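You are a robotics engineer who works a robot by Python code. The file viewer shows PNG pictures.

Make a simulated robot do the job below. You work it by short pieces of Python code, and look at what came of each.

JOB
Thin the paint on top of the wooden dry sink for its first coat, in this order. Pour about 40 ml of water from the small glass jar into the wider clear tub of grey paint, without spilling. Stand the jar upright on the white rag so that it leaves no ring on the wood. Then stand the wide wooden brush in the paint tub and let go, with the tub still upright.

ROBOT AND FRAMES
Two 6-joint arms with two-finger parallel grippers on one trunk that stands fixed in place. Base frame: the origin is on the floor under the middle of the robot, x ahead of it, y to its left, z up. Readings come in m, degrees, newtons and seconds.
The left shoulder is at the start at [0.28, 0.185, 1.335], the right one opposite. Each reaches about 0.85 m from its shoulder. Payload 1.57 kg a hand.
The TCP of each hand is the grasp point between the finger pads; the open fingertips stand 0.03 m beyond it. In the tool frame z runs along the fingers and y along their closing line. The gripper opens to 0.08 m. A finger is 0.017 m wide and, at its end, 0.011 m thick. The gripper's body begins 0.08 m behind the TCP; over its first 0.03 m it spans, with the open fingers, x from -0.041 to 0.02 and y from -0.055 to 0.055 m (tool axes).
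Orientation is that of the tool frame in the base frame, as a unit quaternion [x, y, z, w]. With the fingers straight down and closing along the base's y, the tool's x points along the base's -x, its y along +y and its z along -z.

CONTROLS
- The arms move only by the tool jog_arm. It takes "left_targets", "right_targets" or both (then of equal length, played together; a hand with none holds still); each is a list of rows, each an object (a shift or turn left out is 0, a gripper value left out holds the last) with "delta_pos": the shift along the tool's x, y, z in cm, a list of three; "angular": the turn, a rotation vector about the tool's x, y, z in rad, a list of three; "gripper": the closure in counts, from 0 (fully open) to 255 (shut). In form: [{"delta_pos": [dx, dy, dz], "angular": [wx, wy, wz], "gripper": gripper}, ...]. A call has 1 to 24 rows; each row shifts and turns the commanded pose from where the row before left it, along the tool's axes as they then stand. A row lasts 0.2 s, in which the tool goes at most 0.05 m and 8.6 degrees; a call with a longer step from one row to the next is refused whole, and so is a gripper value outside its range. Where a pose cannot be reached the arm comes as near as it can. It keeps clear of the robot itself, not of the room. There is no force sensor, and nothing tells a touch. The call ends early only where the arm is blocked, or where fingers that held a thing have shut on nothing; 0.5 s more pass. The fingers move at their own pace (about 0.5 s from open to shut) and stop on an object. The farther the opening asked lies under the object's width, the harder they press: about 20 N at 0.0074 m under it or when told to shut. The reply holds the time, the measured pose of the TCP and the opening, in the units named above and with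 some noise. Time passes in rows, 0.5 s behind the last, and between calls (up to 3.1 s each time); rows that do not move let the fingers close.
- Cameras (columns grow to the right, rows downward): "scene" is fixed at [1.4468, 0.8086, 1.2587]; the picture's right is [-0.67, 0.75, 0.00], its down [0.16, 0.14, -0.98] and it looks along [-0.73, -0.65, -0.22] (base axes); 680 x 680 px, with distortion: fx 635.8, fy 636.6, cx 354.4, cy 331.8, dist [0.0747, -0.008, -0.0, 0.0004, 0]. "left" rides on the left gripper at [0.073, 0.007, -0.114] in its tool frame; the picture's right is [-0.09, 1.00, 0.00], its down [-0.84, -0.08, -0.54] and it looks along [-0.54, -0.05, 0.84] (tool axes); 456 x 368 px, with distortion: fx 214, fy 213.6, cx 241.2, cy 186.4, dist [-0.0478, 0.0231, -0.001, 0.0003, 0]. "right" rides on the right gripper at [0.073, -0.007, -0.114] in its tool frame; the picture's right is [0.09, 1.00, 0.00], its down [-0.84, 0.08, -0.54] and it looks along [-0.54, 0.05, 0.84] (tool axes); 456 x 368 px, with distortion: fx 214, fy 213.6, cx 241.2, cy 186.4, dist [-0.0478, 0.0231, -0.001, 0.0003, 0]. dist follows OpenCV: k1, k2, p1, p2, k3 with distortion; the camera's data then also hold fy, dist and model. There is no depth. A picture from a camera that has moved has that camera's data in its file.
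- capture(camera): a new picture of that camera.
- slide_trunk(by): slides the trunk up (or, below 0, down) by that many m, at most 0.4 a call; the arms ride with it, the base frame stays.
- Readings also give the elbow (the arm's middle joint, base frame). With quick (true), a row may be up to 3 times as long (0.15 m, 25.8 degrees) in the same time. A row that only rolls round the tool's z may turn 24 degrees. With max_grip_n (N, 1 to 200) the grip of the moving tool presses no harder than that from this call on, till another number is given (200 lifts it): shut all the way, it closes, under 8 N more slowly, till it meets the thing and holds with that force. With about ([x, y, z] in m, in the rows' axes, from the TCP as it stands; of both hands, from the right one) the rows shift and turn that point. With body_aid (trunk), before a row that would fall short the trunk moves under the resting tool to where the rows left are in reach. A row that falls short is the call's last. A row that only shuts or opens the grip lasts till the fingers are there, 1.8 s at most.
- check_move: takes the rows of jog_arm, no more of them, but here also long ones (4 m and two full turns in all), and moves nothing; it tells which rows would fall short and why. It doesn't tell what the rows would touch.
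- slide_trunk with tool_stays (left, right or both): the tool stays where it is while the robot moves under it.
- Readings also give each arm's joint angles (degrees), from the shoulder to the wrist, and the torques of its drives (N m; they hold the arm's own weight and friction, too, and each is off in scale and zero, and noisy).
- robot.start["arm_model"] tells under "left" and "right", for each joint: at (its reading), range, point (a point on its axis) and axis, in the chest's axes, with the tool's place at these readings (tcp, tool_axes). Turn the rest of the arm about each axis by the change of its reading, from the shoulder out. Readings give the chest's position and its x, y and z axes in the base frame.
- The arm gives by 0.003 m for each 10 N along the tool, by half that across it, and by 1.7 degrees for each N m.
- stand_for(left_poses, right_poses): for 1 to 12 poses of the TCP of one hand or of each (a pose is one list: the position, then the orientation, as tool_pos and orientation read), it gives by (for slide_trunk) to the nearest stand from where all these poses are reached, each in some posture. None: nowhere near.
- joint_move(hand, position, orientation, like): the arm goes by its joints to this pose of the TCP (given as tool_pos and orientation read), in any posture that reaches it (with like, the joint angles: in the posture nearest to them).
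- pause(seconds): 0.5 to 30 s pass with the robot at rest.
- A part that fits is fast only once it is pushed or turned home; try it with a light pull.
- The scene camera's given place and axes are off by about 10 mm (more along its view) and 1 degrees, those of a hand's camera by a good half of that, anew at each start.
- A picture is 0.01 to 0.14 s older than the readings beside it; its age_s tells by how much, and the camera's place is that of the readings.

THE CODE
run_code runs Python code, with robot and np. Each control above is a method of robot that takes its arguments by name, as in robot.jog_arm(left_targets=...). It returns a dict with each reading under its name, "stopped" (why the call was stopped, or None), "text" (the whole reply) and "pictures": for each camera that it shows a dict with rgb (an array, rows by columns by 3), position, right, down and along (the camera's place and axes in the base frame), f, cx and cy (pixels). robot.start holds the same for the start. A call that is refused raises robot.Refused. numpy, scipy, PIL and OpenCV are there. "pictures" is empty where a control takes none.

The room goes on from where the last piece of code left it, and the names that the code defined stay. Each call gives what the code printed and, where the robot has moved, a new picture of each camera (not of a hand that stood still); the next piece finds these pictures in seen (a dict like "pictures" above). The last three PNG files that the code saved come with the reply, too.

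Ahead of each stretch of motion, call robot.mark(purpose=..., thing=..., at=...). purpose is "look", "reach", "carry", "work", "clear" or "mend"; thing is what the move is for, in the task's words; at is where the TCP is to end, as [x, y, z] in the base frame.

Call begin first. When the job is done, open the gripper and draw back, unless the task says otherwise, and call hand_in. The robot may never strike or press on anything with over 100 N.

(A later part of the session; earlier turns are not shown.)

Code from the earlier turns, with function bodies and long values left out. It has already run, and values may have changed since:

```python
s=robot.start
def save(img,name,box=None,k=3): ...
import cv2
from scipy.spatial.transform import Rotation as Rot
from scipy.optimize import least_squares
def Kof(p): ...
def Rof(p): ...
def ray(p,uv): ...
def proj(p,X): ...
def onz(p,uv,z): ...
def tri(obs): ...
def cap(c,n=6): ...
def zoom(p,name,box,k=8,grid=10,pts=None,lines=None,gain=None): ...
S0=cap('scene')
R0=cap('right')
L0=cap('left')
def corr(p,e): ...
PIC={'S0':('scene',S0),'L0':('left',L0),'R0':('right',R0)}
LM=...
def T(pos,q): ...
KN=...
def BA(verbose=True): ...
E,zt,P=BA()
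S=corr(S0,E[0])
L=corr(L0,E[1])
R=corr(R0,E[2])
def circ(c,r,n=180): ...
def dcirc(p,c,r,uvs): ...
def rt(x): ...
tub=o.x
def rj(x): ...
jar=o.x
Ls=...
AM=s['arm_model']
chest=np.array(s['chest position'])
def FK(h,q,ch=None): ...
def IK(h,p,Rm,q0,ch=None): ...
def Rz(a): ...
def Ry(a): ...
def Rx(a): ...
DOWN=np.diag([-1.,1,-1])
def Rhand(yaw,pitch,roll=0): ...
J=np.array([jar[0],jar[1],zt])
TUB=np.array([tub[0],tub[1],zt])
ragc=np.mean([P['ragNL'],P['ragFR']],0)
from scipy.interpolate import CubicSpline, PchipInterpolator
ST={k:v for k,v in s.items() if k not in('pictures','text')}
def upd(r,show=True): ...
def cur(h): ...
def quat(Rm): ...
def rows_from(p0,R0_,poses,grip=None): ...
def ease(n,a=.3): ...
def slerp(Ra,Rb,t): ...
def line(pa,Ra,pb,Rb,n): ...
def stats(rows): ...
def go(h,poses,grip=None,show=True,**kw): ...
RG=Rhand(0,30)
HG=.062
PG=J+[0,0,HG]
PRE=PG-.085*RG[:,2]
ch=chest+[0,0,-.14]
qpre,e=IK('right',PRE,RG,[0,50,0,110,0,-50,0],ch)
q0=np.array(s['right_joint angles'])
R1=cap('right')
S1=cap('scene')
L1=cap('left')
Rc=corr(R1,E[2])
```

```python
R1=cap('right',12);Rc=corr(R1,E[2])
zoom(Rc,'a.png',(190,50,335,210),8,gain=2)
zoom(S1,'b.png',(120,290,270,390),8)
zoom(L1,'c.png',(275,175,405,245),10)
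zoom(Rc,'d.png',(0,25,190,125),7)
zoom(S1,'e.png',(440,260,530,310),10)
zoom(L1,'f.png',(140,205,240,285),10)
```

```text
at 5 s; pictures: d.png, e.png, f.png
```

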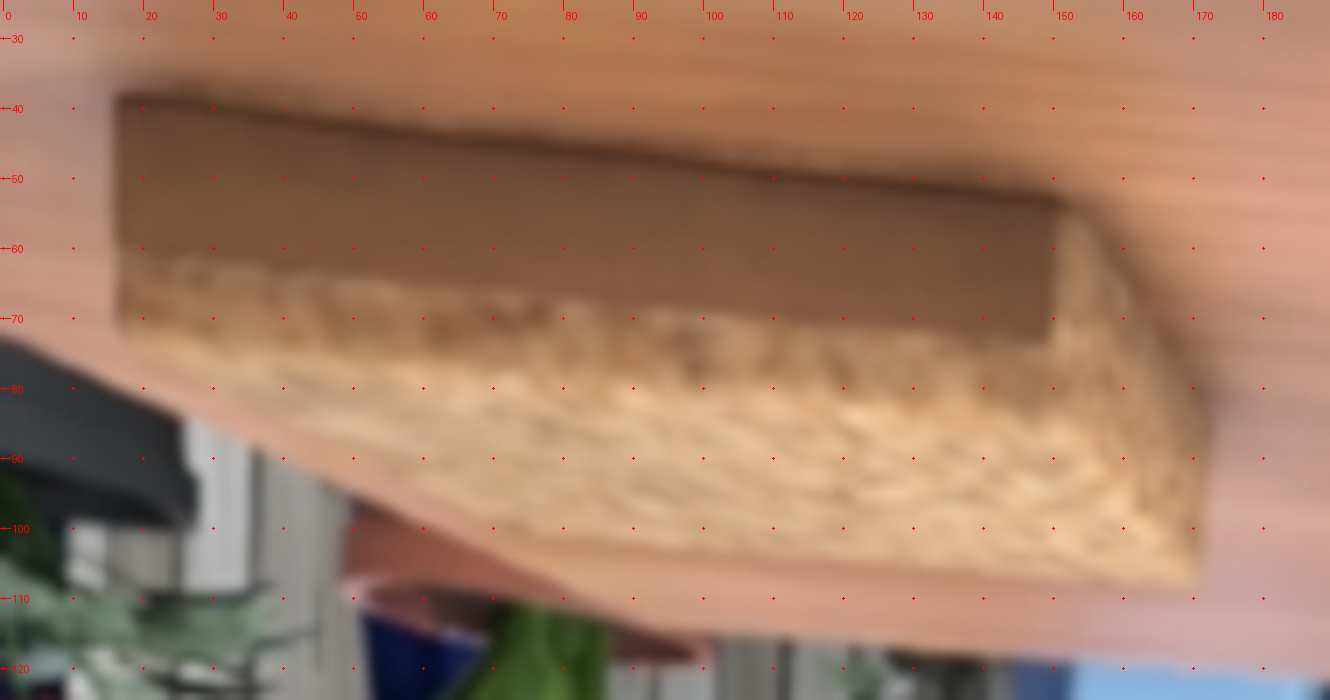

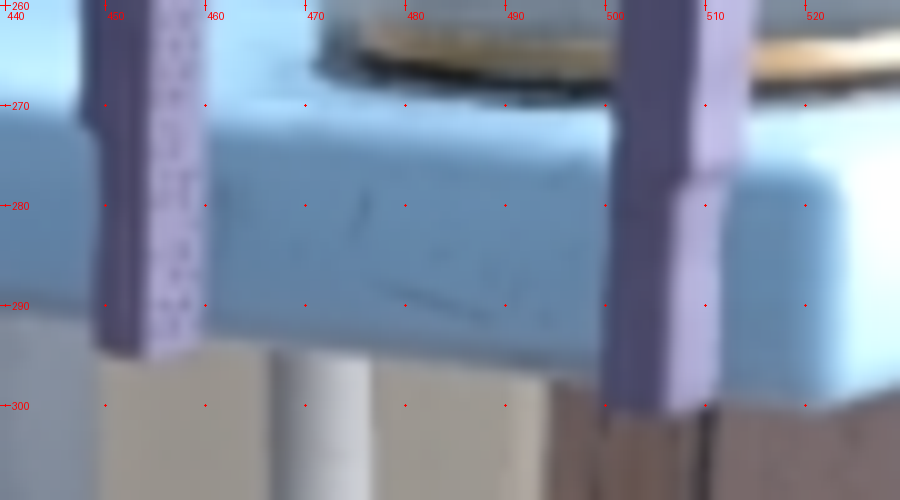

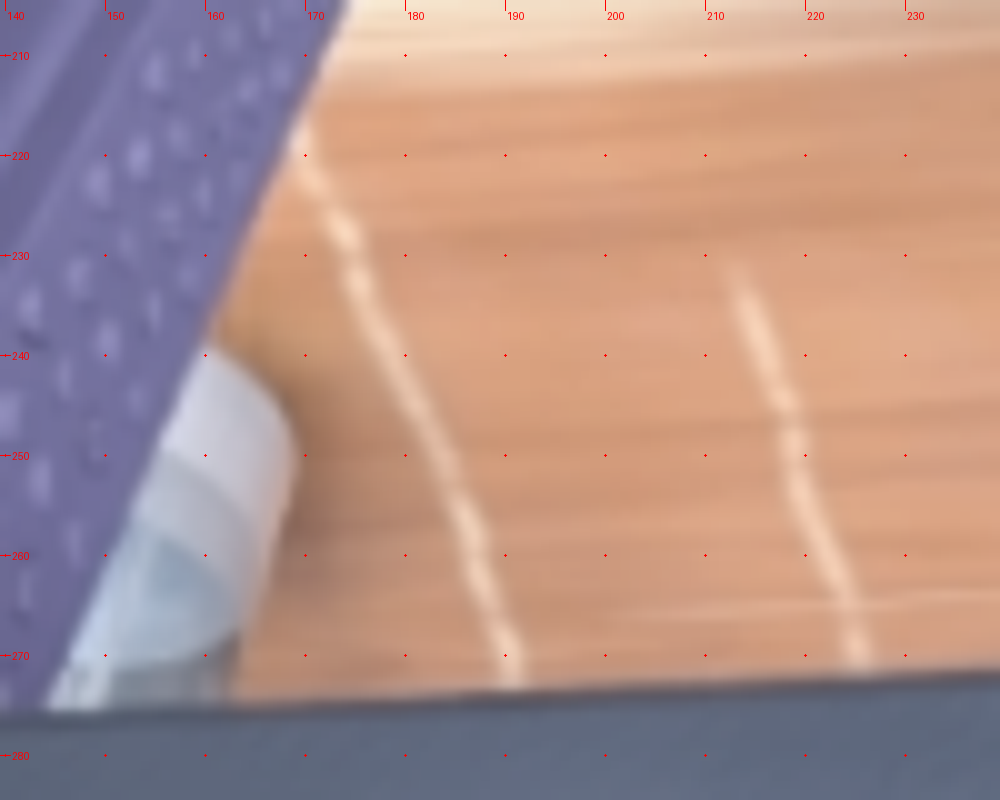

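View /workdir/runs/start0/a.png

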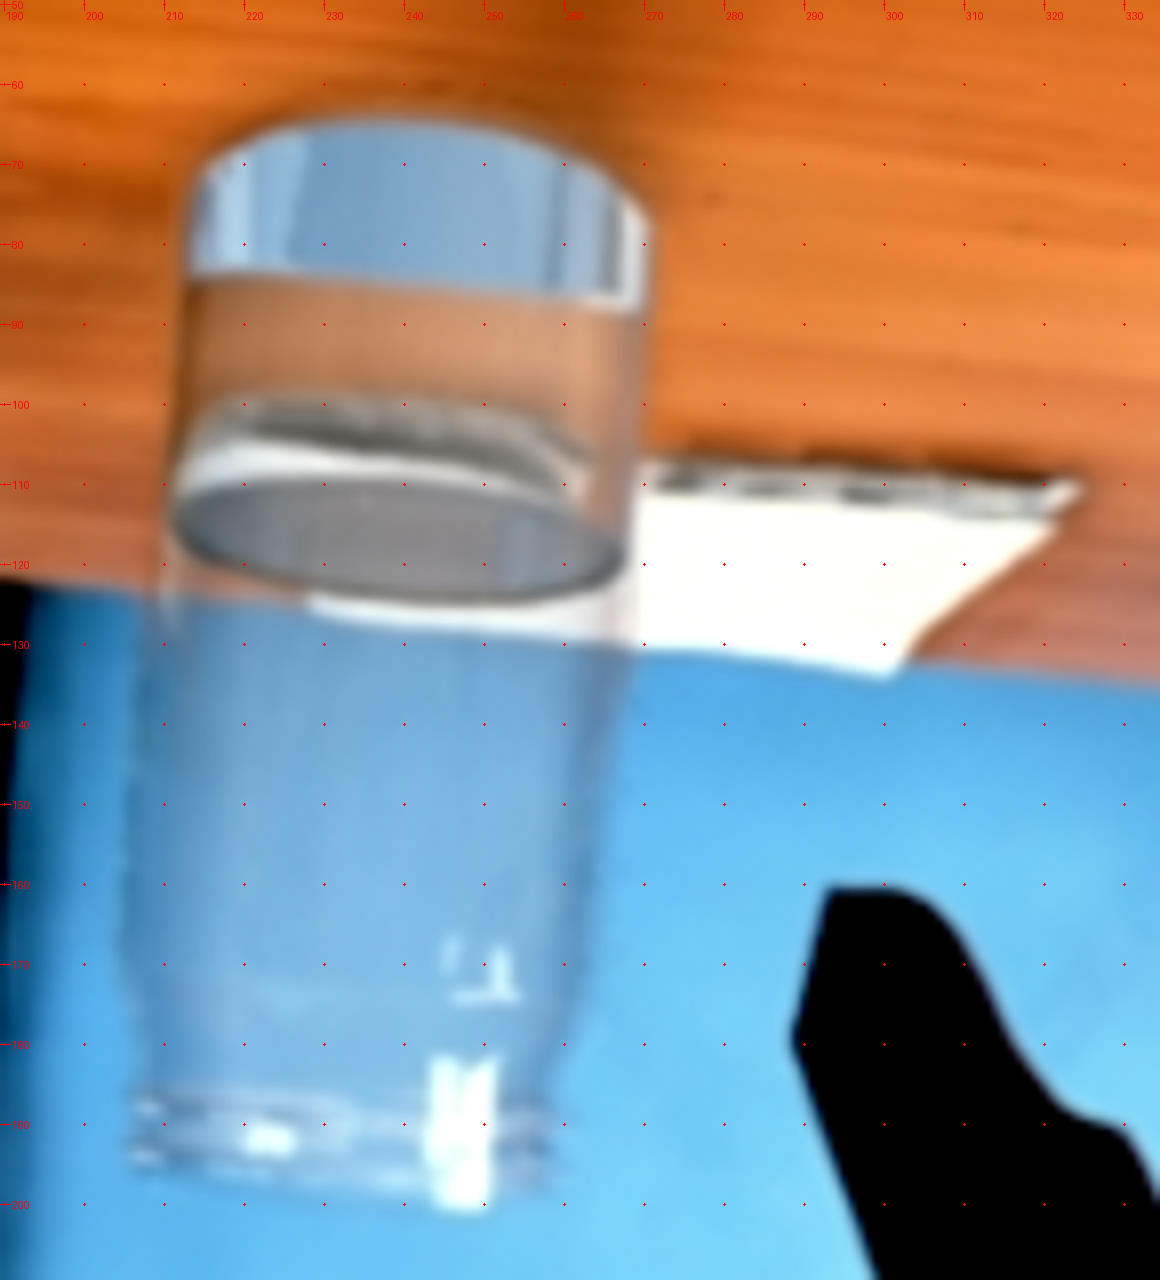

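View /workdir/runs/start0/b.png

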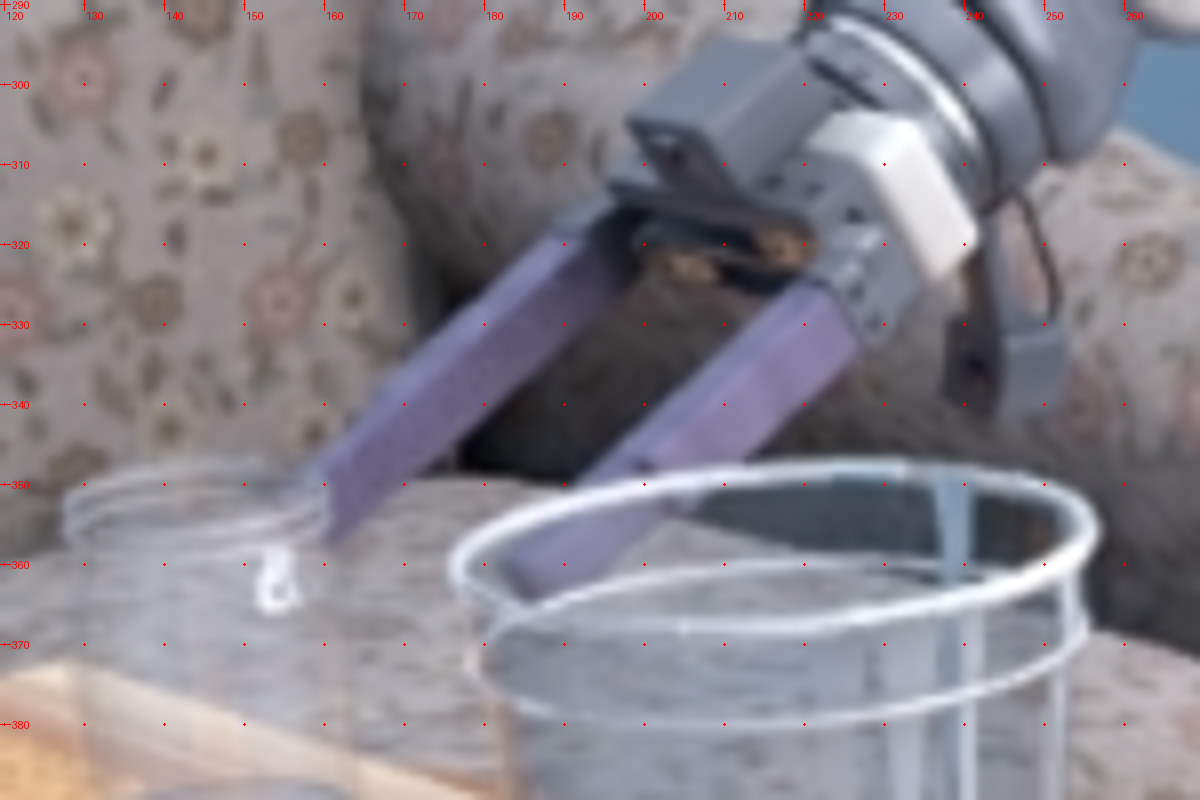

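View /workdir/runs/start0/c.png

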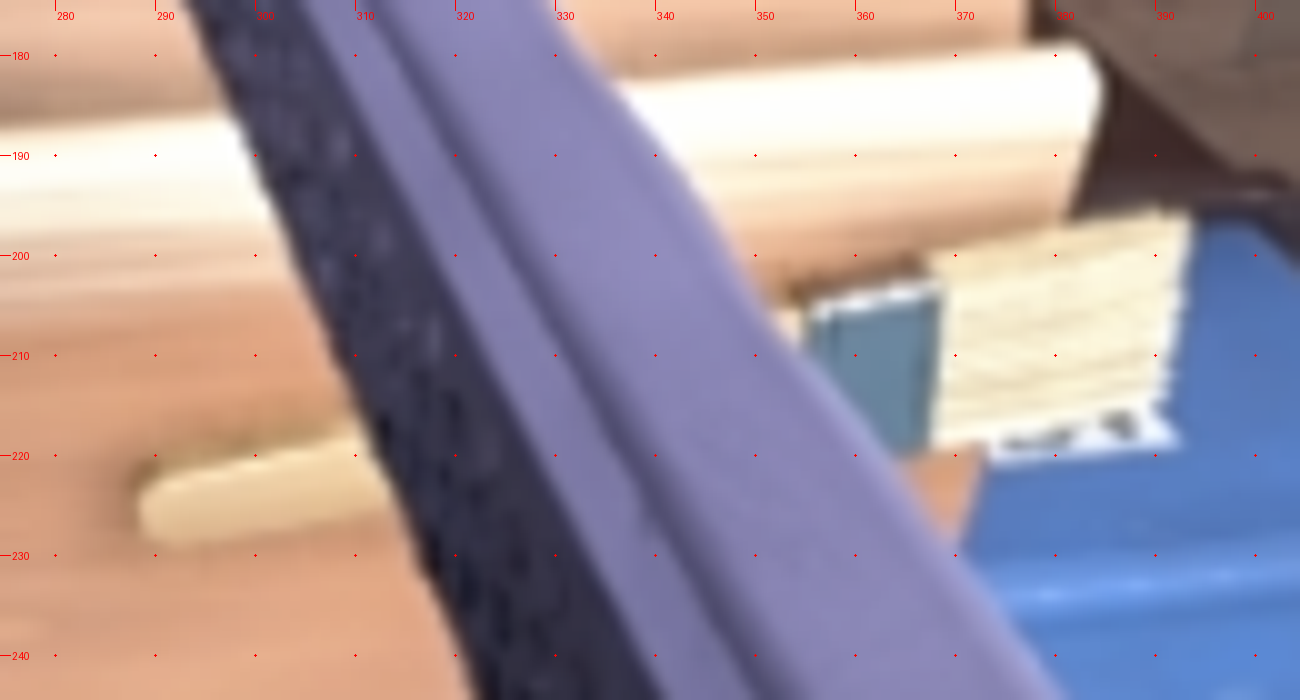

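```python
PIC.update({'R1':('right',R1),'L1':('left',L1),'S1':('scene',S1)})
LM['ckFR'][1].append(('R1',(72,101),2));LM['ckFL'][1].append(('R1',(171,108.5),1))
LM['ckNR'][1].append(('R1',(16,72.5),1.2));LM['ckNL'][1].append(('R1',(150.5,84.5),1.5))
LM['tFR'][1].append(('R1',(90.5,114),1.2));LM['ragNL'][1].append(('R1',(324.5,110),1));LM['ragFL'][1].append(('R1',(302,132),1.5));LM['ragFR'][1].append(('R1',(228,125),1.5))
LM['ckFLb']=(0,[('S0',(108,409.3),.7),('R1',(172.5,83),1.5)])
LM['ckNRb']=(0,[('R1',(16,37.5),.8),('R0',(184,193.3),.7),('L0',(31,209.5),1)])
LM['ckNLb']=(0,[('R1',(151.5,52.5),.8),('R0',(221.7,196),.7),('L0',(63.5,207.5),1)])
LM['wat']=(None,[('S0',(147.3,391.5),.3),('L0',(83.5,220.4),.4),('R0',(248.7,214),.4),('R1',(239.3,116.9),.4)])
LM['scrX'][1].append(('L1',(224.2,264.9),.6));LM['scrE'][1].append(('L1',(212.5,230),1.5))
LM['hEnd'][1].append(('L1',(288.5,225.5),.8));LM['brN'][1].append(('L1',(393.8,195.5),.8));LM['feNR'][1].append(('L1',(355,205.5),.8));LM['feNL'][1].append(('L1',(368.5,202.8),.8));LM['feFL'][1].append(('L1',(367.3,219.7),.8))
pl,Rl=cur('left');pr,Rr=cur('right')
KN+=[('S1',pl+Rl@[0,-.0455,.03],(454.2,294.7),.7),('S1',pl+Rl@[0,.0455,.03],(505.6,300.2),.7),('S1',pr+Rr@[0,.0455,.03],(186,362),1)]
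E,zt,P=BA()
S=corr(S0,E[0]);L=corr(L0,E[1]);R=corr(R0,E[2]);Rc=corr(R1,E[2])
def rj(x):
    cx,cy,h,r1,r0,hw,rw,hb=x
    r=dcirc(S,(cx,cy,zt+hw),rw,[(131,393.3),(163.8,390.5),(140,396.3),(152,395.3),(140,388.2),(152,386.7),(160,387.7)])
    r+=dcirc(Rc,(cx,cy,zt+hw),rw,[(211,114.8),(267.7,118.8),(235,108.8),(245,124.9),(220,110),(258,112.7),(220,121),(260,123.3)])
    r+=dcirc(S,(cx,cy,zt+hb),r0,[(133,414),(143,416.7),(155,415.5),(164.3,411.2)])
    r+=dcirc(Rc,(cx,cy,zt+hb),r0,[(214,71),(222,66.3),(238,64),(255,66.8),(265,71.5),(270,76)])
    r+=dcirc(Rc,(cx,cy,zt+h),r1,[(207,196),(257.5,200),(247,201),(225,199)])
    return r
o=least_squares(rj,[.856,-.2,.114,.025,.027,.04,.027,.003],diff_step=1e-3);print('jar',o.x,np.round(o.fun,1));jar=o.x
o=least_squares(rt,tub,diff_step=1e-3);print('tub',o.x,np.round(o.fun,1));tub=o.x
def rz_of(p,uv,c,a=np.array([0,0,1.])):
    o,d=ray(p,uv); n=np.cross(a,d);n/=np.linalg.norm(n)
    t=np.linalg.lstsq(np.c_[a,-d],o-c,rcond=None)[0]
    return round(float((o-c)@n),4),round(float(t[0]),4)
J=np.array([jar[0],jar[1],zt]);TUB=np.array([tub[0],tub[1],zt])
for uv in[(210.5,100),(270.3,100),(207.5,130),(268,130),(204,165),(263.5,165),(204.3,172),(262.5,175),(207,184),(258,186),(205.8,193.5),(258.5,196)]: print(uv,rz_of(Rc,uv,J))
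```

```text
cost 19.807511203378816 zt 0.8569301707725324 +- 0.001200565670348038
[[-0.0073  0.0046  0.0126 -0.0043  0.0153  0.0093]
 [ 0.0016  0.0003 -0.0002  0.0024  0.0069 -0.0024]
 [ 0.0044 -0.0027  0.0062 -0.0005  0.002  -0.0016]]
scrA [1.077  0.1151 0.857 ] [[-0.0, 0.1], [-0.0, -0.2]]
scrB [1.078  0.2181 0.8569] [[-0.0, -0.1], [0.1, 0.1]]
scrX [0.9647 0.2111 0.8569] [[-0.0, -0.1], [0.1, 0.3], [0.0, -0.2]]
scrE [0.8361 0.2018 0.8569] [[0.1, -0.5], [-0.1, -0.4], [-0.5, -0.1], [0.7, 0.5]]
tFR [ 1.0766 -0.4811  0.857 ] [[-0.3, -0.1], [-0.0, -0.1], [0.8, -0.0]]
tNR [ 0.7373 -0.4787  0.8568] [[0.7, -1.1], [-0.3, 2.1]]
ragNL [ 0.9308 -0.0877  0.8576] [[0.0, -0.0], [-0.3, 0.2], [0.3, -0.1]]
ragFL [ 1.0527 -0.078   0.8622] [[0.2, 0.3], [0.1, -0.0], [-0.6, 0.5]]
ragFR [ 1.0591 -0.2153  0.8597] [[-0.8, -0.7], [-0.0, -0.5], [0.7, 0.1]]
ckFR [ 0.8937 -0.383   0.885 ] [[-0.4, -0.6], [0.6, -0.6], [0.2, 0.5], [-0.3, -1.3]]
ckFL [ 0.8943 -0.2754  0.885 ] [[0.0, -0.0], [0.0, 0.0], [-0.0, -0.0]]
ckNR [ 0.8365 -0.3842  0.8837] [[0.1, 0.8], [-0.4, -0.3], [0.1, -0.3]]
ckNL [ 0.8332 -0.2748  0.8836] [[0.0, 0.3], [-0.5, 0.1], [0.6, -0.7]]
hEnd [0.8279 0.377  0.8658] [[0.8, -0.3], [0.1, -0.0], [-0.7, 0.0], [-0.1, 0.1]]
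brN [0.7657 0.5969 0.8651] [[0.5, -0.1], [-0.3, -0.2], [-0.2, 0.5]]
brF [0.8197 0.6064 0.8648] [[0.4, -0.1], [-0.6, 0.2]]
feNR [0.7812 0.5191 0.8676] [[-0.2, 0.0], [-0.3, 0.1], [0.7, -0.2]]
feNL [0.777  0.5459 0.8678] [[-0.8, 0.1], [0.5, -0.3], [0.3, 0.1]]
feFL [0.8244 0.554  0.8681] [[-0.2, 0.0], [0.1, 0.1], [0.1, -0.3]]
ckFLb [ 0.8945 -0.276   0.857 ] [[0.0, 0.3], [-0.2, -0.0]]
ckNRb [ 0.8364 -0.3842  0.857 ] [[-0.2, -0.0], [0.3, 0.3], [0.9, 0.5]]
ckNLb [ 0.8357 -0.2775  0.857 ] [[-0.3, -0.1], [0.5, 0.3], [0.8, 0.0]]
wat [ 0.8587 -0.2002  0.8975] [[0.1, 0.3], [0.0, -0.0], [0.2, -0.3], [-0.2, 0.3]]
S0 [ 0.4 -0.2]
S0 [ 0.7 -0.3]
S0 [-0.1 -0. ]
S0 [-0.2  0.4]
L0 [-0.3 -0.1]
L0 [-0.4  0.3]
L0 [-0.6 -0.7]
L0 [0.5 1. ]
R0 [ 1.1 -2.2]
R0 [ 1.  -0.1]
R0 [ 0.7 -2.2]
R0 [-0.4  0.6]
S1 [ 0.2 -0.5]
S1 [-0.5  0.1]
S1 [-1.7  0.8]
jar [ 0.85875288 -0.200206    0.11702856  0.02535867  0.0276367   0.04115422
  0.02689473  0.00463238] [-0.1 -0.7 -0.   0.1 -0.1 -0.2  0.   0.3 -0.3 -0.   0.   0.5  0.1  0.
  0.5  0.1 -0.4 -0.5 -0.3 -0.5 -0.  -0.   0.2  0.4  0.2 -0.   0.1 -0.3
  0.3]
tub [0.88050899 0.03621123 0.14869759 0.05743341 0.04372146 0.03590468] [ 0.1 -0.2  0.2  0.2  0.2 -0.3  0.5  1.1 -0.1  0.1 -0.   0.3 -0.1 -0.6
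 -0.5 -0.2 -0.3  0.2  0.4  0.4  0.2 -0.6  0.5  0.4  0.  -0.5  0.1  0.1
  0.3]
(210.5, 100) (-0.0281, 0.028)
(270.3, 100) (0.028, 0.023)
(207.5, 130) (-0.0287, 0.056)
(268, 130) (0.0282, 0.0511)
(204, 165) (-0.0295, 0.0887)
(263.5, 165) (0.0268, 0.0841)
(204.3, 172) (-0.0288, 0.0952)
(262.5, 175) (0.0266, 0.0936)
(207, 184) (-0.0255, 0.1063)
(258, 186) (0.0232, 0.1044)
(205.8, 193.5) (-0.026, 0.1154)
(258.5, 196) (0.0245, 0.1139)
at 5 s; pictures: none, as the robot has not moved
```

```python
PG=J+[0,0,HG]
robot.mark(purpose='reach',thing='small glass jar',at=PG.tolist())
ps=line(*cur('right'),PG,RG,6)+[(PG,RG)]*2
r=go('right',ps,[0]*7+[255],max_grip_n=20)
R2=cap('right',12);S2=cap('scene');ST2=dict(ST);Rc=corr(R2,E[2])
Ls=[circ(J+[0,0,jar[7]],jar[4]),circ(J+[0,0,jar[2]],jar[3]),circ(J+[0,0,jar[5]],jar[6])]
zoom(Rc,'a.png',(130,50,350,310),5,grid=10,lines=[proj(Rc,l) for l in Ls])
```

```text
clock: 8.6
left_tool_pos: [0.5549, 0.2897, 1.1107]
left_orientation: [0.0, 1.0, -0.001, -0.001]
left_width: 0.0801
left_joint angles: [20.8, 5.2, 0.0, 130.5, 0.0, 44.3, -20.9]
left_joint torques: [0.13, -8.96, -0.07, -5.95, 0.0, 0.03, 0.01]
left_elbow: [0.3423, 0.2054, 1.5187]
right_tool_pos: [0.8593, -0.1996, 0.9193]
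right_orientation: [0.0, 0.867, 0.0, 0.498]
right_width: 0.0596
right_joint angles: [2.1, 62.5, 0.0, 109.2, -2.3, -51.4, 0.3]
right_joint torques: [-0.4, -17.76, -0.83, -2.91, -0.16, -0.63, 0.03]
right_elbow: [0.5864, -0.2009, 1.3129]
right joints allow a turn about the tool's z of: [170.0, -170.0]
trunk travel left (down, up): [-0.79, 0.2]
chest position: [0.2799, 0.0002, 1.1956]
chest axes: [[1.0, 0.0, 0.0], [0.0, 1.0, 0.0], [0.0, 0.0, 1.0]]
at 9 s; pictures: scene, right, a.png
```

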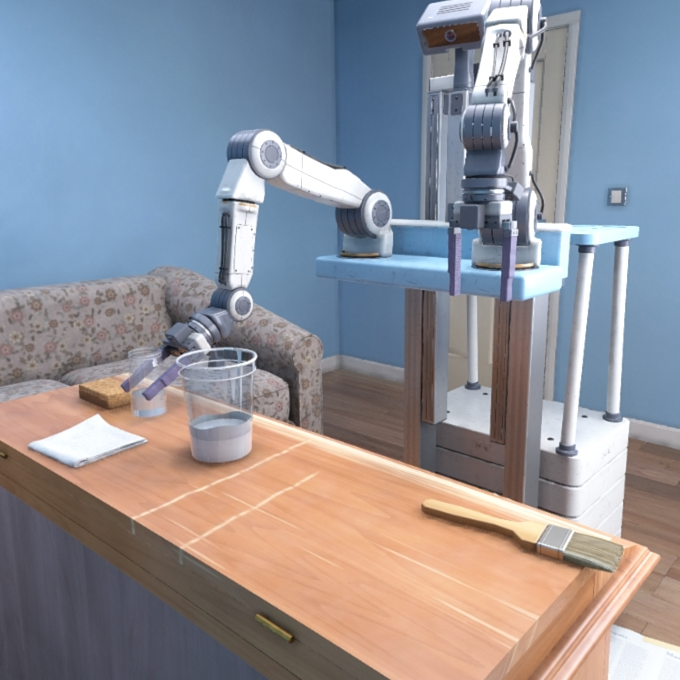

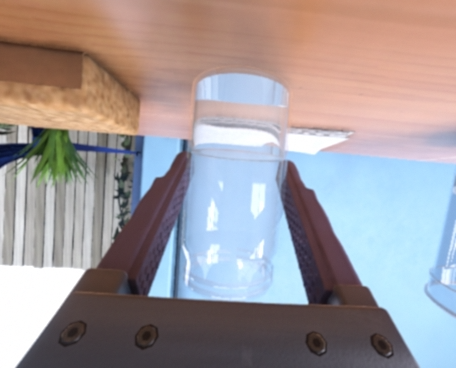

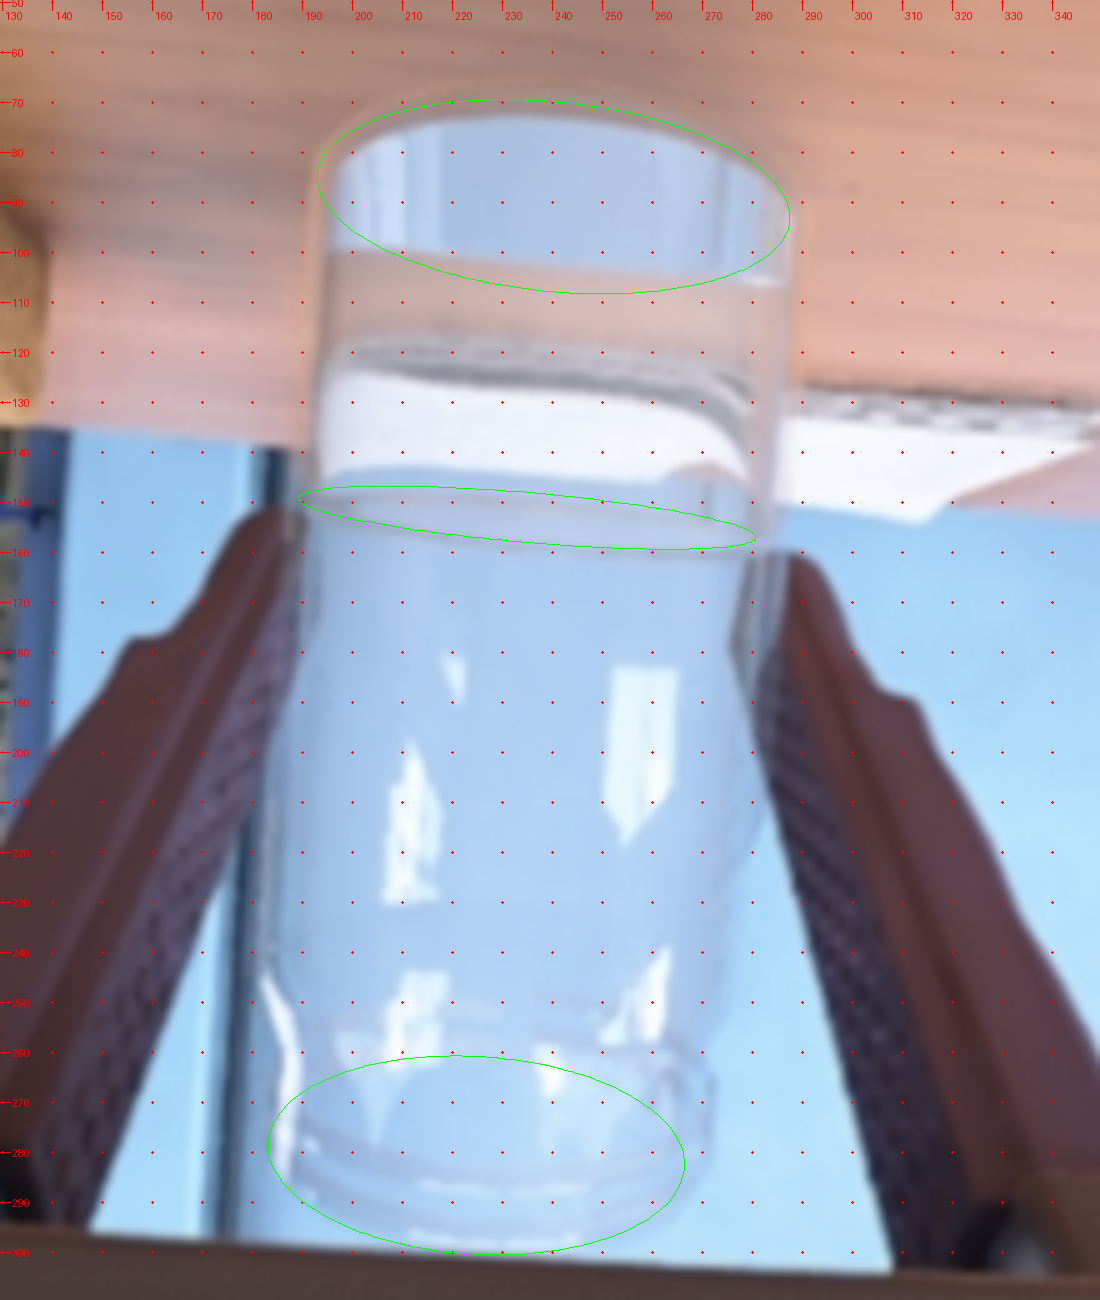

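```python
R2=cap('right',16);S2=cap('scene',10);Rc=corr(R2,E[2])
print(robot.capture(camera='right')['text'])
zoom(Rc,'a.png',(170,55,305,180),9,grid=10,gain=2.5)
def zoomc(p,name,box,k=8,grid=10,gain=5,sig=12,**kw):
    a=np.asarray(p['rgb'],float); q=dict(p); q['rgb']=(a-cv2.medianBlur(a.astype(np.uint8),2*sig+1))*gain+128
    zoom(q,name,box,k,grid,**kw)
zoomc(Rc,'b.png',(170,190,305,310),9,gain=7)
zoom(S2,'c.png',(110,335,190,425),12,gain=1.5)
```

```text
taken
at 9 s; pictures: a.png, b.png, c.png
```

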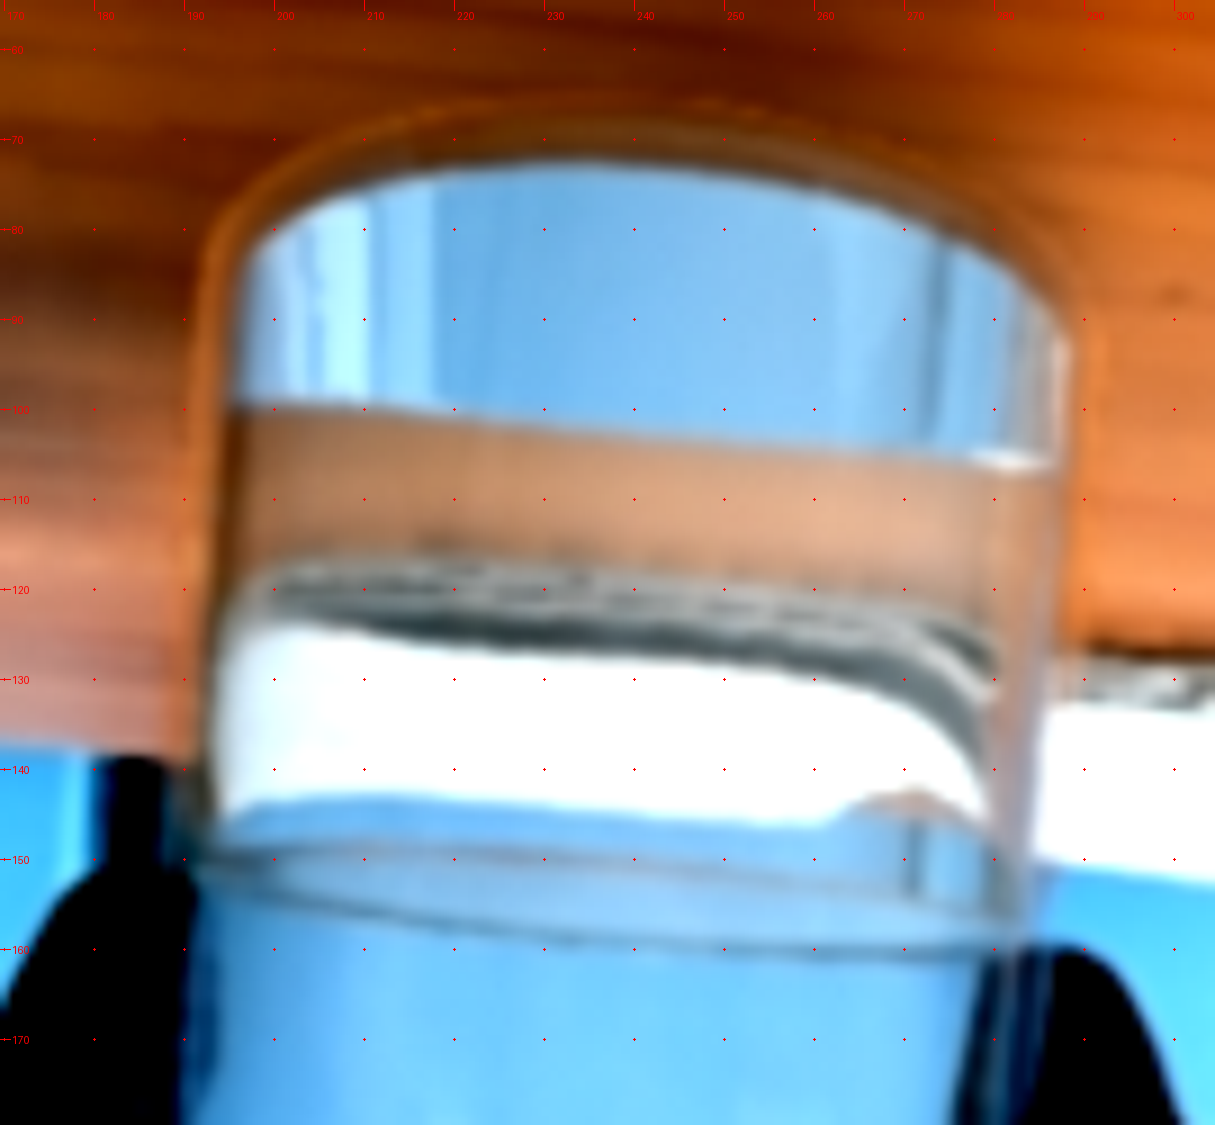

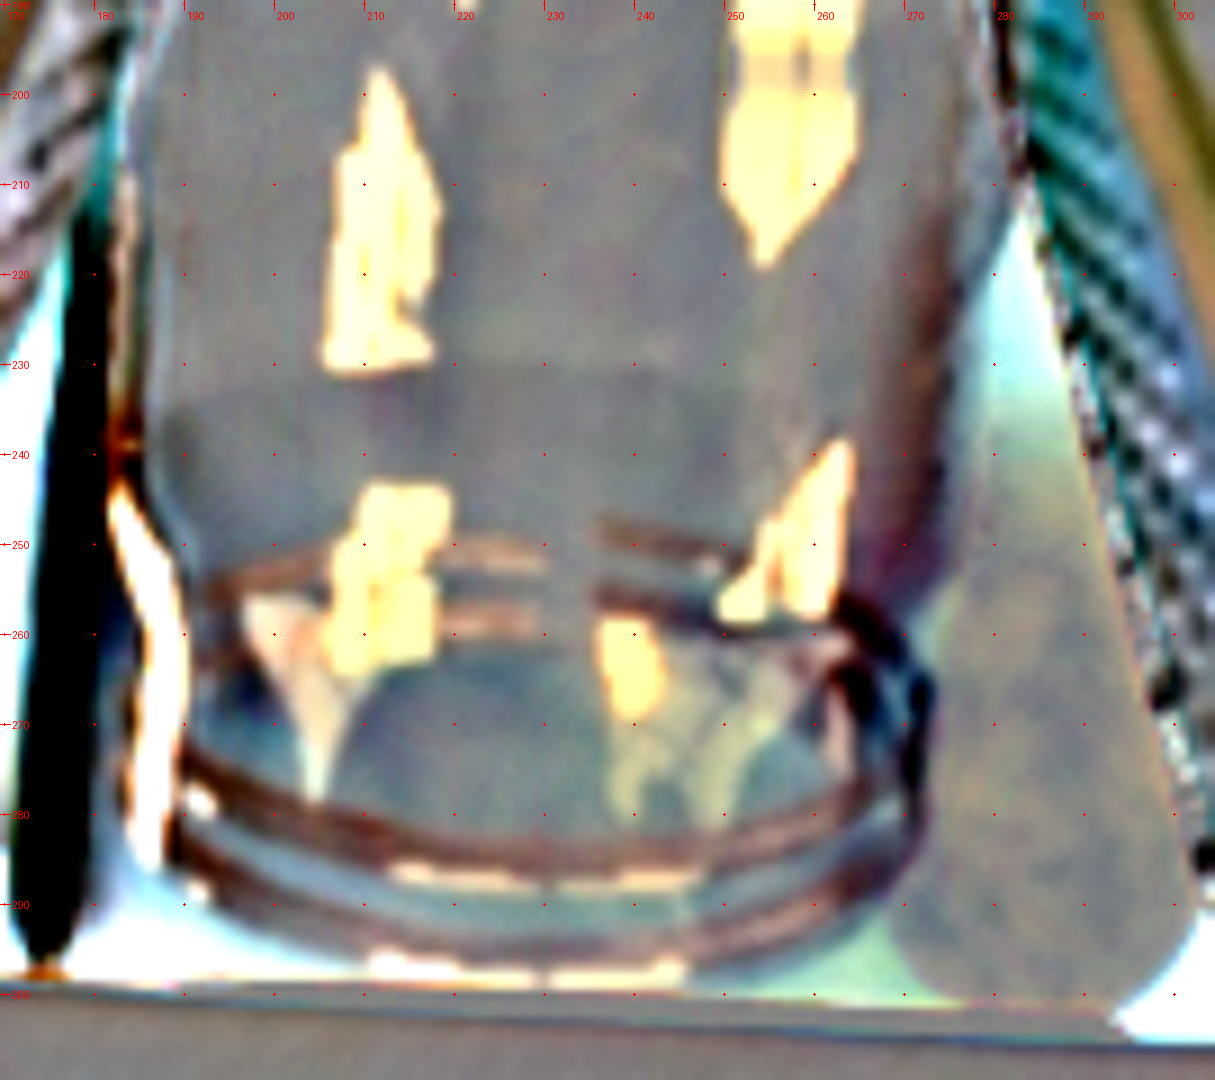

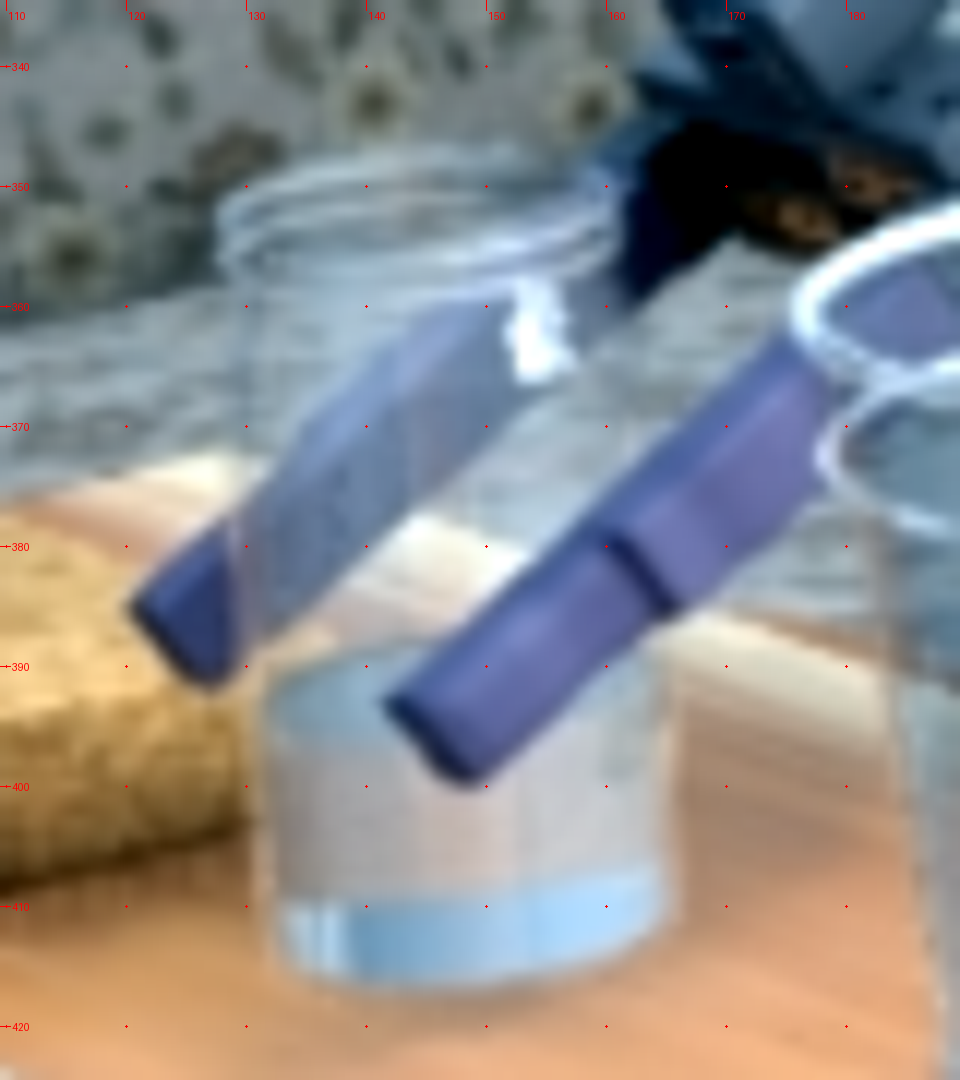

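```python
PIC.update({'R2':('right',R2),'S2':('scene',S2)})
pr,Rr=cur('right')
print(proj(S,[pr+Rr@[0,.0353,.03],pr+Rr@[0,-.0353,.03]]))
KN+=[('S2',pr+Rr@[0,.0353,.03],(145.5,396.5),.6),('S2',pr+Rr@[0,-.0353,.03],(124,388.5),.6)]
LM['wat2']=(None,[('S2',(147.5,391.4),.4),('R2',(237.3,154.7),.4)])
E,zt,P=BA(False);print(E.round(4),zt,P['wat'],P['wat2'])
S=corr(S0,E[0]);L=corr(L0,E[1]);Rc=corr(R2,E[2])
def rj2(x):
    cx,cy,h,r1,r0,hw,rw,hb,h0=x
    r=dcirc(S,(cx,cy,zt+hw),rw,[(131.2,393.3),(164,390.5),(140.2,396.3),(152.2,395.3),(140.2,388.2),(152.2,386.7),(160.2,387.7)])
    r+=dcirc(Rc,(cx,cy,zt+hw),rw,[(191.3,151),(283.3,158.5),(215,148.7),(240,150.8),(260,153.2),(210,156.2),(240,159.3),(265,160.7)])
    r+=dcirc(Rc,(cx,cy,zt+hb),r0,[(197.5,81.5),(210,74.8),(234,72),(260,75.5),(280,83.7),(287,90)])
    r+=dcirc(Rc,(cx,cy,zt+h0),.030,[(193,80),(210,69),(236,65.3),(260,68.3),(280,77.5),(290,88)])
    r+=dcirc(Rc,(cx,cy,zt+h),r1,[(185,283),(200,294),(230,299.5),(255,295.5),(270,285)])
    return r
o=least_squares(rj2,[.858,-.2,.116,.025,.027,.04,.027,.004,.001],diff_step=1e-3);print('jar',o.x,np.round(o.fun,1));jar2=o.x
J=np.array([jar2[0],jar2[1],zt])
for uv in[(190.3,110),(290.3,110),(194,110),(287.3,110),(181.5,235),(186,235),(276,235),(181.5,246),(275,250),(185,260),(190,262),(270,260),(183.5,275),(273,272)]: print(uv,rz_of(Rc,uv,J))
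for hh in(.09,.095,.1): print(hh,proj(Rc,J+[.028,0,hh]))
o=least_squares(rt,tub,diff_step=1e-3);print('tub',o.x);tub=o.x;TUB=np.array([tub[0],tub[1],zt])
R1c=corr(R1,E[2])
zoom(R1c,'a.png',(360,80,456,260),6,lines=[proj(R1c,circ(TUB+[0,0,h],r)) for h,r in[(0,tub[4]),(tub[2],tub[3]),(tub[5],.0465)]])
for uv in[(189.5,435),(251.8,430),(191,452),(251.5,447),(182,385),(252.7,380)]: print(uv,rz_of(S,uv,TUB))
```

```text
[[144.73217407 395.95060084]
 [122.74169681 387.99445614]]
[[-0.0072  0.003   0.0112 -0.0057  0.0148  0.0108]
 [ 0.0015  0.0001 -0.0004  0.0007  0.0071 -0.0025]
 [ 0.0041 -0.0025  0.0068 -0.002   0.0019 -0.0016]] 0.8575201860901619 [ 0.85973903 -0.2004918   0.8979951 ] [ 0.86012258 -0.1991765   0.89880663]
jar [ 0.86149291 -0.19937753  0.11644549  0.02729925  0.02777505  0.04174289
  0.02758155  0.00473775  0.00304907] [ 1.  -1.   0.2  0.1  0.2 -0.1  0.   0.6 -0.6 -0.1  0.4  0.5  0.   0.3
  0.1 -0.1 -0.1 -0.1  0.1  0.2  0.   0.8  0.3 -0.9 -1.   0.7  1.9  0.2
 -0.3 -0.1  0.3 -0.2]
(190.3, 110) (-0.0295, 0.0186)
(290.3, 110) (0.0295, 0.0133)
(194, 110) (-0.0274, 0.0181)
(287.3, 110) (0.0278, 0.0132)
(181.5, 235) (-0.0294, 0.0913)
(186, 235) (-0.0268, 0.0914)
(276, 235) (0.0278, 0.0873)
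(181.5, 246) (-0.029, 0.098)
(275, 250) (0.028, 0.0964)
(185, 260) (-0.0264, 0.1068)
(190, 262) (-0.0234, 0.1083)
(270, 260) (0.0256, 0.1032)
(183.5, 275) (-0.0267, 0.1161)
(273, 272) (0.0281, 0.1101)
0.09 [[230.57347514 223.5876591 ]]
0.095 [[230.04841678 230.1185051 ]]
0.1 [[229.52649152 236.61911338]]
tub [0.88142161 0.0360568  0.1486862  0.05746963 0.04386976 0.03586039]
(189.5, 435) (0.0462, 0.0311)
(251.8, 430) (-0.0469, 0.0299)
(191, 452) (0.0455, 0.0036)
(251.5, 447) (-0.0453, 0.002)
(182, 385) (0.0522, 0.1107)
(252.7, 380) (-0.0514, 0.1104)
at 9 s; pictures: a.png
```

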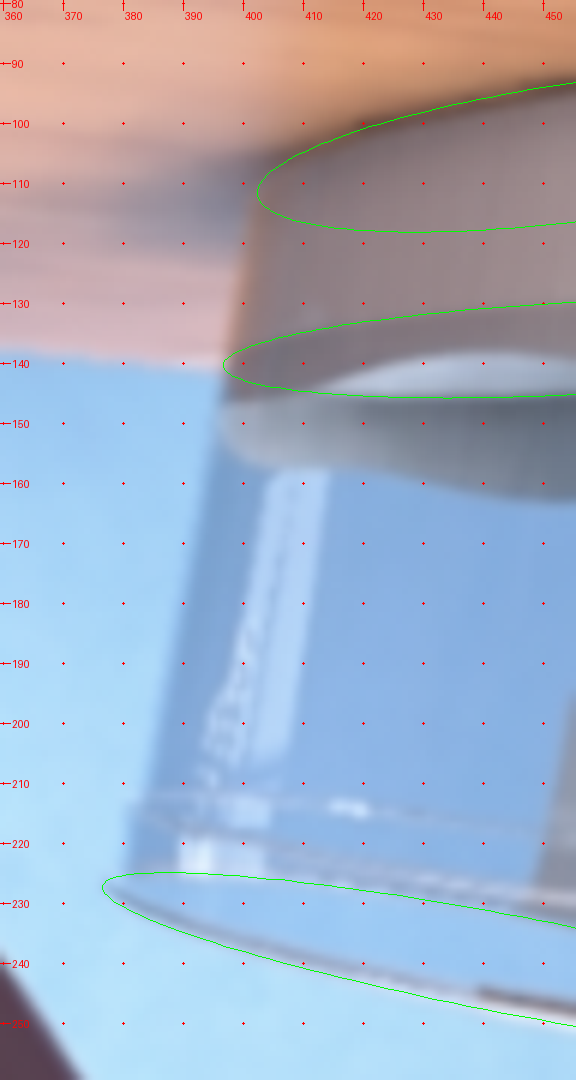

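```python
def prof(z,rn=.0237,ri=.0275): return np.interp(z,[0,.095,.106,.2],[ri,ri,rn,rn])
def vol(th,lev,rn=.0237,ri=.0275,hb=.0045,H=.116):
    z=np.linspace(hb,H,800);r=prof(z,rn,ri);t=np.radians(th)
    c=np.clip((z*np.cos(t)-lev)/np.sin(t)/r,-1,1)
    A=r*r*(np.arccos(c)-c*np.sqrt(1-c*c));return A.mean()*(H-hb)*1e6
def keep(th,rn=.0237,head=0): t=np.radians(th);return vol(th,.116*np.cos(t)-rn*np.sin(t)+head,rn)
for th in range(66,86,1): print(th,round(keep(th,.0275),1),round(keep(th),1),round(keep(th,head=.002),1))
pg,Rg=cur('right'); AX=Rg.T@[0,0,1.]; JB=Rg.T@(np.array([.8605,pg[1],zt])-pg); print(AX,JB)
def box(x,y,z,n=7):
    g=np.array(np.meshgrid(np.linspace(*x,n),np.linspace(*y,n),np.linspace(*z,2*n))).reshape(3,-1).T;return g
def handpts(w):
    h=w/2
    return np.vstack([box((-.0085,.0085),(sg*h,sg*(h+.011)),(-.005,.03)) for sg in(1,-1)]+[box((-.012,.012),(sg*h,sg*(h+.017)),(-.08,-.005)) for sg in(1,-1)]+[box((-.041,.02),(-.055,.055),(-.11,-.08),10),box((-.045,.04),(-.05,.05),(-.2,-.11)),box((.04,.092),(-.03,.03),(-.14,-.1))])
e1=np.array([0,1.,0]);e2=np.cross(AX,e1)
JP=np.array([JB+AX*z+(.03 if z<.1 else .0275)*(e1*np.cos(a)+e2*np.sin(a)) for z in np.linspace(0,.1165,24) for a in np.linspace(0,6.28,36)])
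def dtub(X):
    r=np.linalg.norm(X[:,:2]-TUB[:2],axis=1);z=X[:,2]-zt
    return np.hypot(np.maximum(r-np.interp(z,[0,.12,.15],[.046,.056,.0595]),0),np.maximum(z-.1505,0)).min()
def tilt(Rm): return np.degrees(np.arccos((Rm@AX)[2]))
from scipy.optimize import brentq
def roll_for(th): return brentq(lambda f:tilt(Rhand(0,30,-f))-th,3,130)
def lip(p,Rm):
    a=Rm@AX;u=a*[1,1,0];u/=np.linalg.norm(u);d=u*a[2]-np.array([0,0,1])*np.hypot(a[0],a[1])
    return p+Rm@JB+a*.116+d*.026,u
def pourpose(f,back=.022,up=.028):
    Rm=Rhand(0,30,-f);l,u=lip(np.zeros(3),Rm)
    return TUB+[0,0,.150+up]-u*back-l,Rm
HP=handpts(.06)
for back,up in[(.022,.028),(.02,.035),(.025,.025)]:
    print(back,up)
    for th in(40,50,60,65,70,75,80,84):
        f=roll_for(th);p,Rm=pourpose(f,back,up);print(' ',th,round(f,1),p.round(3),'hand %.3f jar %.3f'%(dtub(p+HP@Rm.T),dtub(p+JP@Rm.T)))
```

```text
66 118.7 136.2 146.9
67 112.5 130.3 141.3
68 106.1 124.2 135.3
69 99.8 118.1 129.3
70 93.5 111.8 123.1
71 87.2 105.6 116.9
72 81.0 99.4 110.6
73 74.9 93.2 104.3
74 68.8 87.0 98.1
75 62.9 80.9 91.9
76 57.1 74.9 85.7
77 51.4 68.9 79.6
78 45.9 63.1 73.6
79 40.5 57.4 67.7
80 35.3 51.8 61.9
81 30.4 46.3 56.2
82 25.6 41.0 50.7
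83 21.1 35.9 45.3
84 16.9 31.0 40.0
85 12.9 26.3 35.0
[-0.86379719  0.         -0.50383968] [0.05276062 0.         0.03216368]
0.022 0.028
  40 46.6 [ 0.897 -0.039  1.011] hand 0.000 jar 0.000
  50 58.5 [ 0.902 -0.042  1.021] hand 0.000 jar 0.000
  60 70.6 [ 0.908 -0.042  1.031] hand 0.000 jar 0.001
  65 76.8 [ 0.911 -0.041  1.037] hand 0.000 jar 0.005
  70 83.1 [ 0.914 -0.039  1.042] hand 0.000 jar 0.009
  75 89.5 [ 0.917 -0.037  1.047] hand 0.002 jar 0.013
  80 96.0 [ 0.92  -0.034  1.052] hand 0.007 jar 0.017
  84 101.4 [ 0.922 -0.032  1.056] hand 0.011 jar 0.019
0.02 0.035
  40 46.6 [ 0.897 -0.037  1.018] hand 0.000 jar 0.000
  50 58.5 [ 0.902 -0.04   1.028] hand 0.000 jar 0.000
  60 70.6 [ 0.907 -0.04   1.038] hand 0.000 jar 0.006
  65 76.8 [ 0.91  -0.039  1.044] hand 0.000 jar 0.011
  70 83.1 [ 0.913 -0.037  1.049] hand 0.004 jar 0.015
  75 89.5 [ 0.916 -0.035  1.054] hand 0.008 jar 0.019
  80 96.0 [ 0.919 -0.033  1.059] hand 0.012 jar 0.023
  84 101.4 [ 0.921 -0.03   1.063] hand 0.017 jar 0.026
0.025 0.025
  40 46.6 [ 0.898 -0.042  1.008] hand 0.000 jar 0.000
  50 58.5 [ 0.903 -0.044  1.018] hand 0.000 jar 0.000
  60 70.6 [ 0.909 -0.044  1.028] hand 0.000 jar 0.001
  65 76.8 [ 0.912 -0.044  1.034] hand 0.000 jar 0.004
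  70 83.1 [ 0.915 -0.042  1.039] hand 0.001 jar 0.007
  75 89.5 [ 0.918 -0.04   1.044] hand 0.004 jar 0.011
  80 96.0 [ 0.921 -0.037  1.049] hand 0.008 jar 0.014
  84 101.4 [ 0.923 -0.034  1.053] hand 0.011 jar 0.017
at 9 s; pictures: none, as the robot has not moved
```

```python
def PP(th): return pourpose(roll_for(th),.021,np.interp(th,[69,82],[.042,.031]))
pe,Re=PP(69);fe=roll_for(69);print(pe)
def bez(Ps,t):
    Ps=[np.array(p,float) for p in Ps]
    while len(Ps)>1: Ps=[a+(b-a)*t for a,b in zip(Ps,Ps[1:])]
    return Ps[0]
n=24;tt=np.arange(1,n+1)/n
tp=PchipInterpolator([0,.12,.4,.7,.9,1],[0,.06,.42,.85,.985,1])(tt)
tr=PchipInterpolator([0,.17,.3,.55,.8,.92,1],[0,0,.07,.46,.86,.97,1])(tt)
lift=[(bez([pg,pg+[0,0,.11],pe+[-.015,-.09,.012],pe],a),Rhand(0,30,-fe*b)) for a,b in zip(tp,tr)]
for p,Rm in lift: print(p.round(3),round(tilt(Rm),1),'hand %.3f jar %.3f'%(dtub(p+HP@Rm.T),dtub(p+JP@Rm.T)))
rows=rows_from(pg,Rg,lift);print(stats(rows));print(robot.check_move(right_targets=rows)['text'])
```

```text
[ 0.91298103 -0.03866624  1.05480627]
[ 0.859 -0.2    0.924] 0.3 hand 0.135 jar 0.152
[ 0.859 -0.199  0.931] 0.3 hand 0.134 jar 0.151
[ 0.86  -0.199  0.939] 0.3 hand 0.134 jar 0.150
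[ 0.86  -0.198  0.95 ] 0.3 hand 0.133 jar 0.148
[ 0.862 -0.195  0.963] 0.7 hand 0.129 jar 0.143
[ 0.864 -0.191  0.977] 2.3 hand 0.123 jar 0.137
[ 0.866 -0.186  0.991] 4.5 hand 0.116 jar 0.131
[ 0.869 -0.179  1.004] 7.2 hand 0.108 jar 0.124
[ 0.873 -0.171  1.015] 11.1 hand 0.100 jar 0.116
[ 0.877 -0.162  1.025] 15.9 hand 0.092 jar 0.108
[ 0.881 -0.152  1.034] 21.1 hand 0.084 jar 0.099
[ 0.886 -0.14   1.041] 26.5 hand 0.074 jar 0.089
[ 0.89  -0.126  1.047] 31.5 hand 0.064 jar 0.078
[ 0.895 -0.112  1.052] 36.2 hand 0.053 jar 0.068
[ 0.899 -0.099  1.055] 41.2 hand 0.043 jar 0.058
[ 0.903 -0.086  1.056] 46.2 hand 0.035 jar 0.049
[ 0.905 -0.076  1.057] 51.0 hand 0.028 jar 0.042
[ 0.907 -0.067  1.057] 55.4 hand 0.023 jar 0.036
[ 0.909 -0.058  1.057] 59.1 hand 0.018 jar 0.031
[ 0.911 -0.05   1.056] 62.2 hand 0.014 jar 0.027
[ 0.912 -0.045  1.056] 64.9 hand 0.011 jar 0.024
[ 0.912 -0.042  1.055] 66.9 hand 0.009 jar 0.022
[ 0.913 -0.04   1.055] 68.2 hand 0.008 jar 0.021
[ 0.913 -0.039  1.055] 69.0 hand 0.008 jar 0.021
n=24 max step 1.6 cm 6.2 deg
every row is in reach
at 9 s; pictures: scene
```

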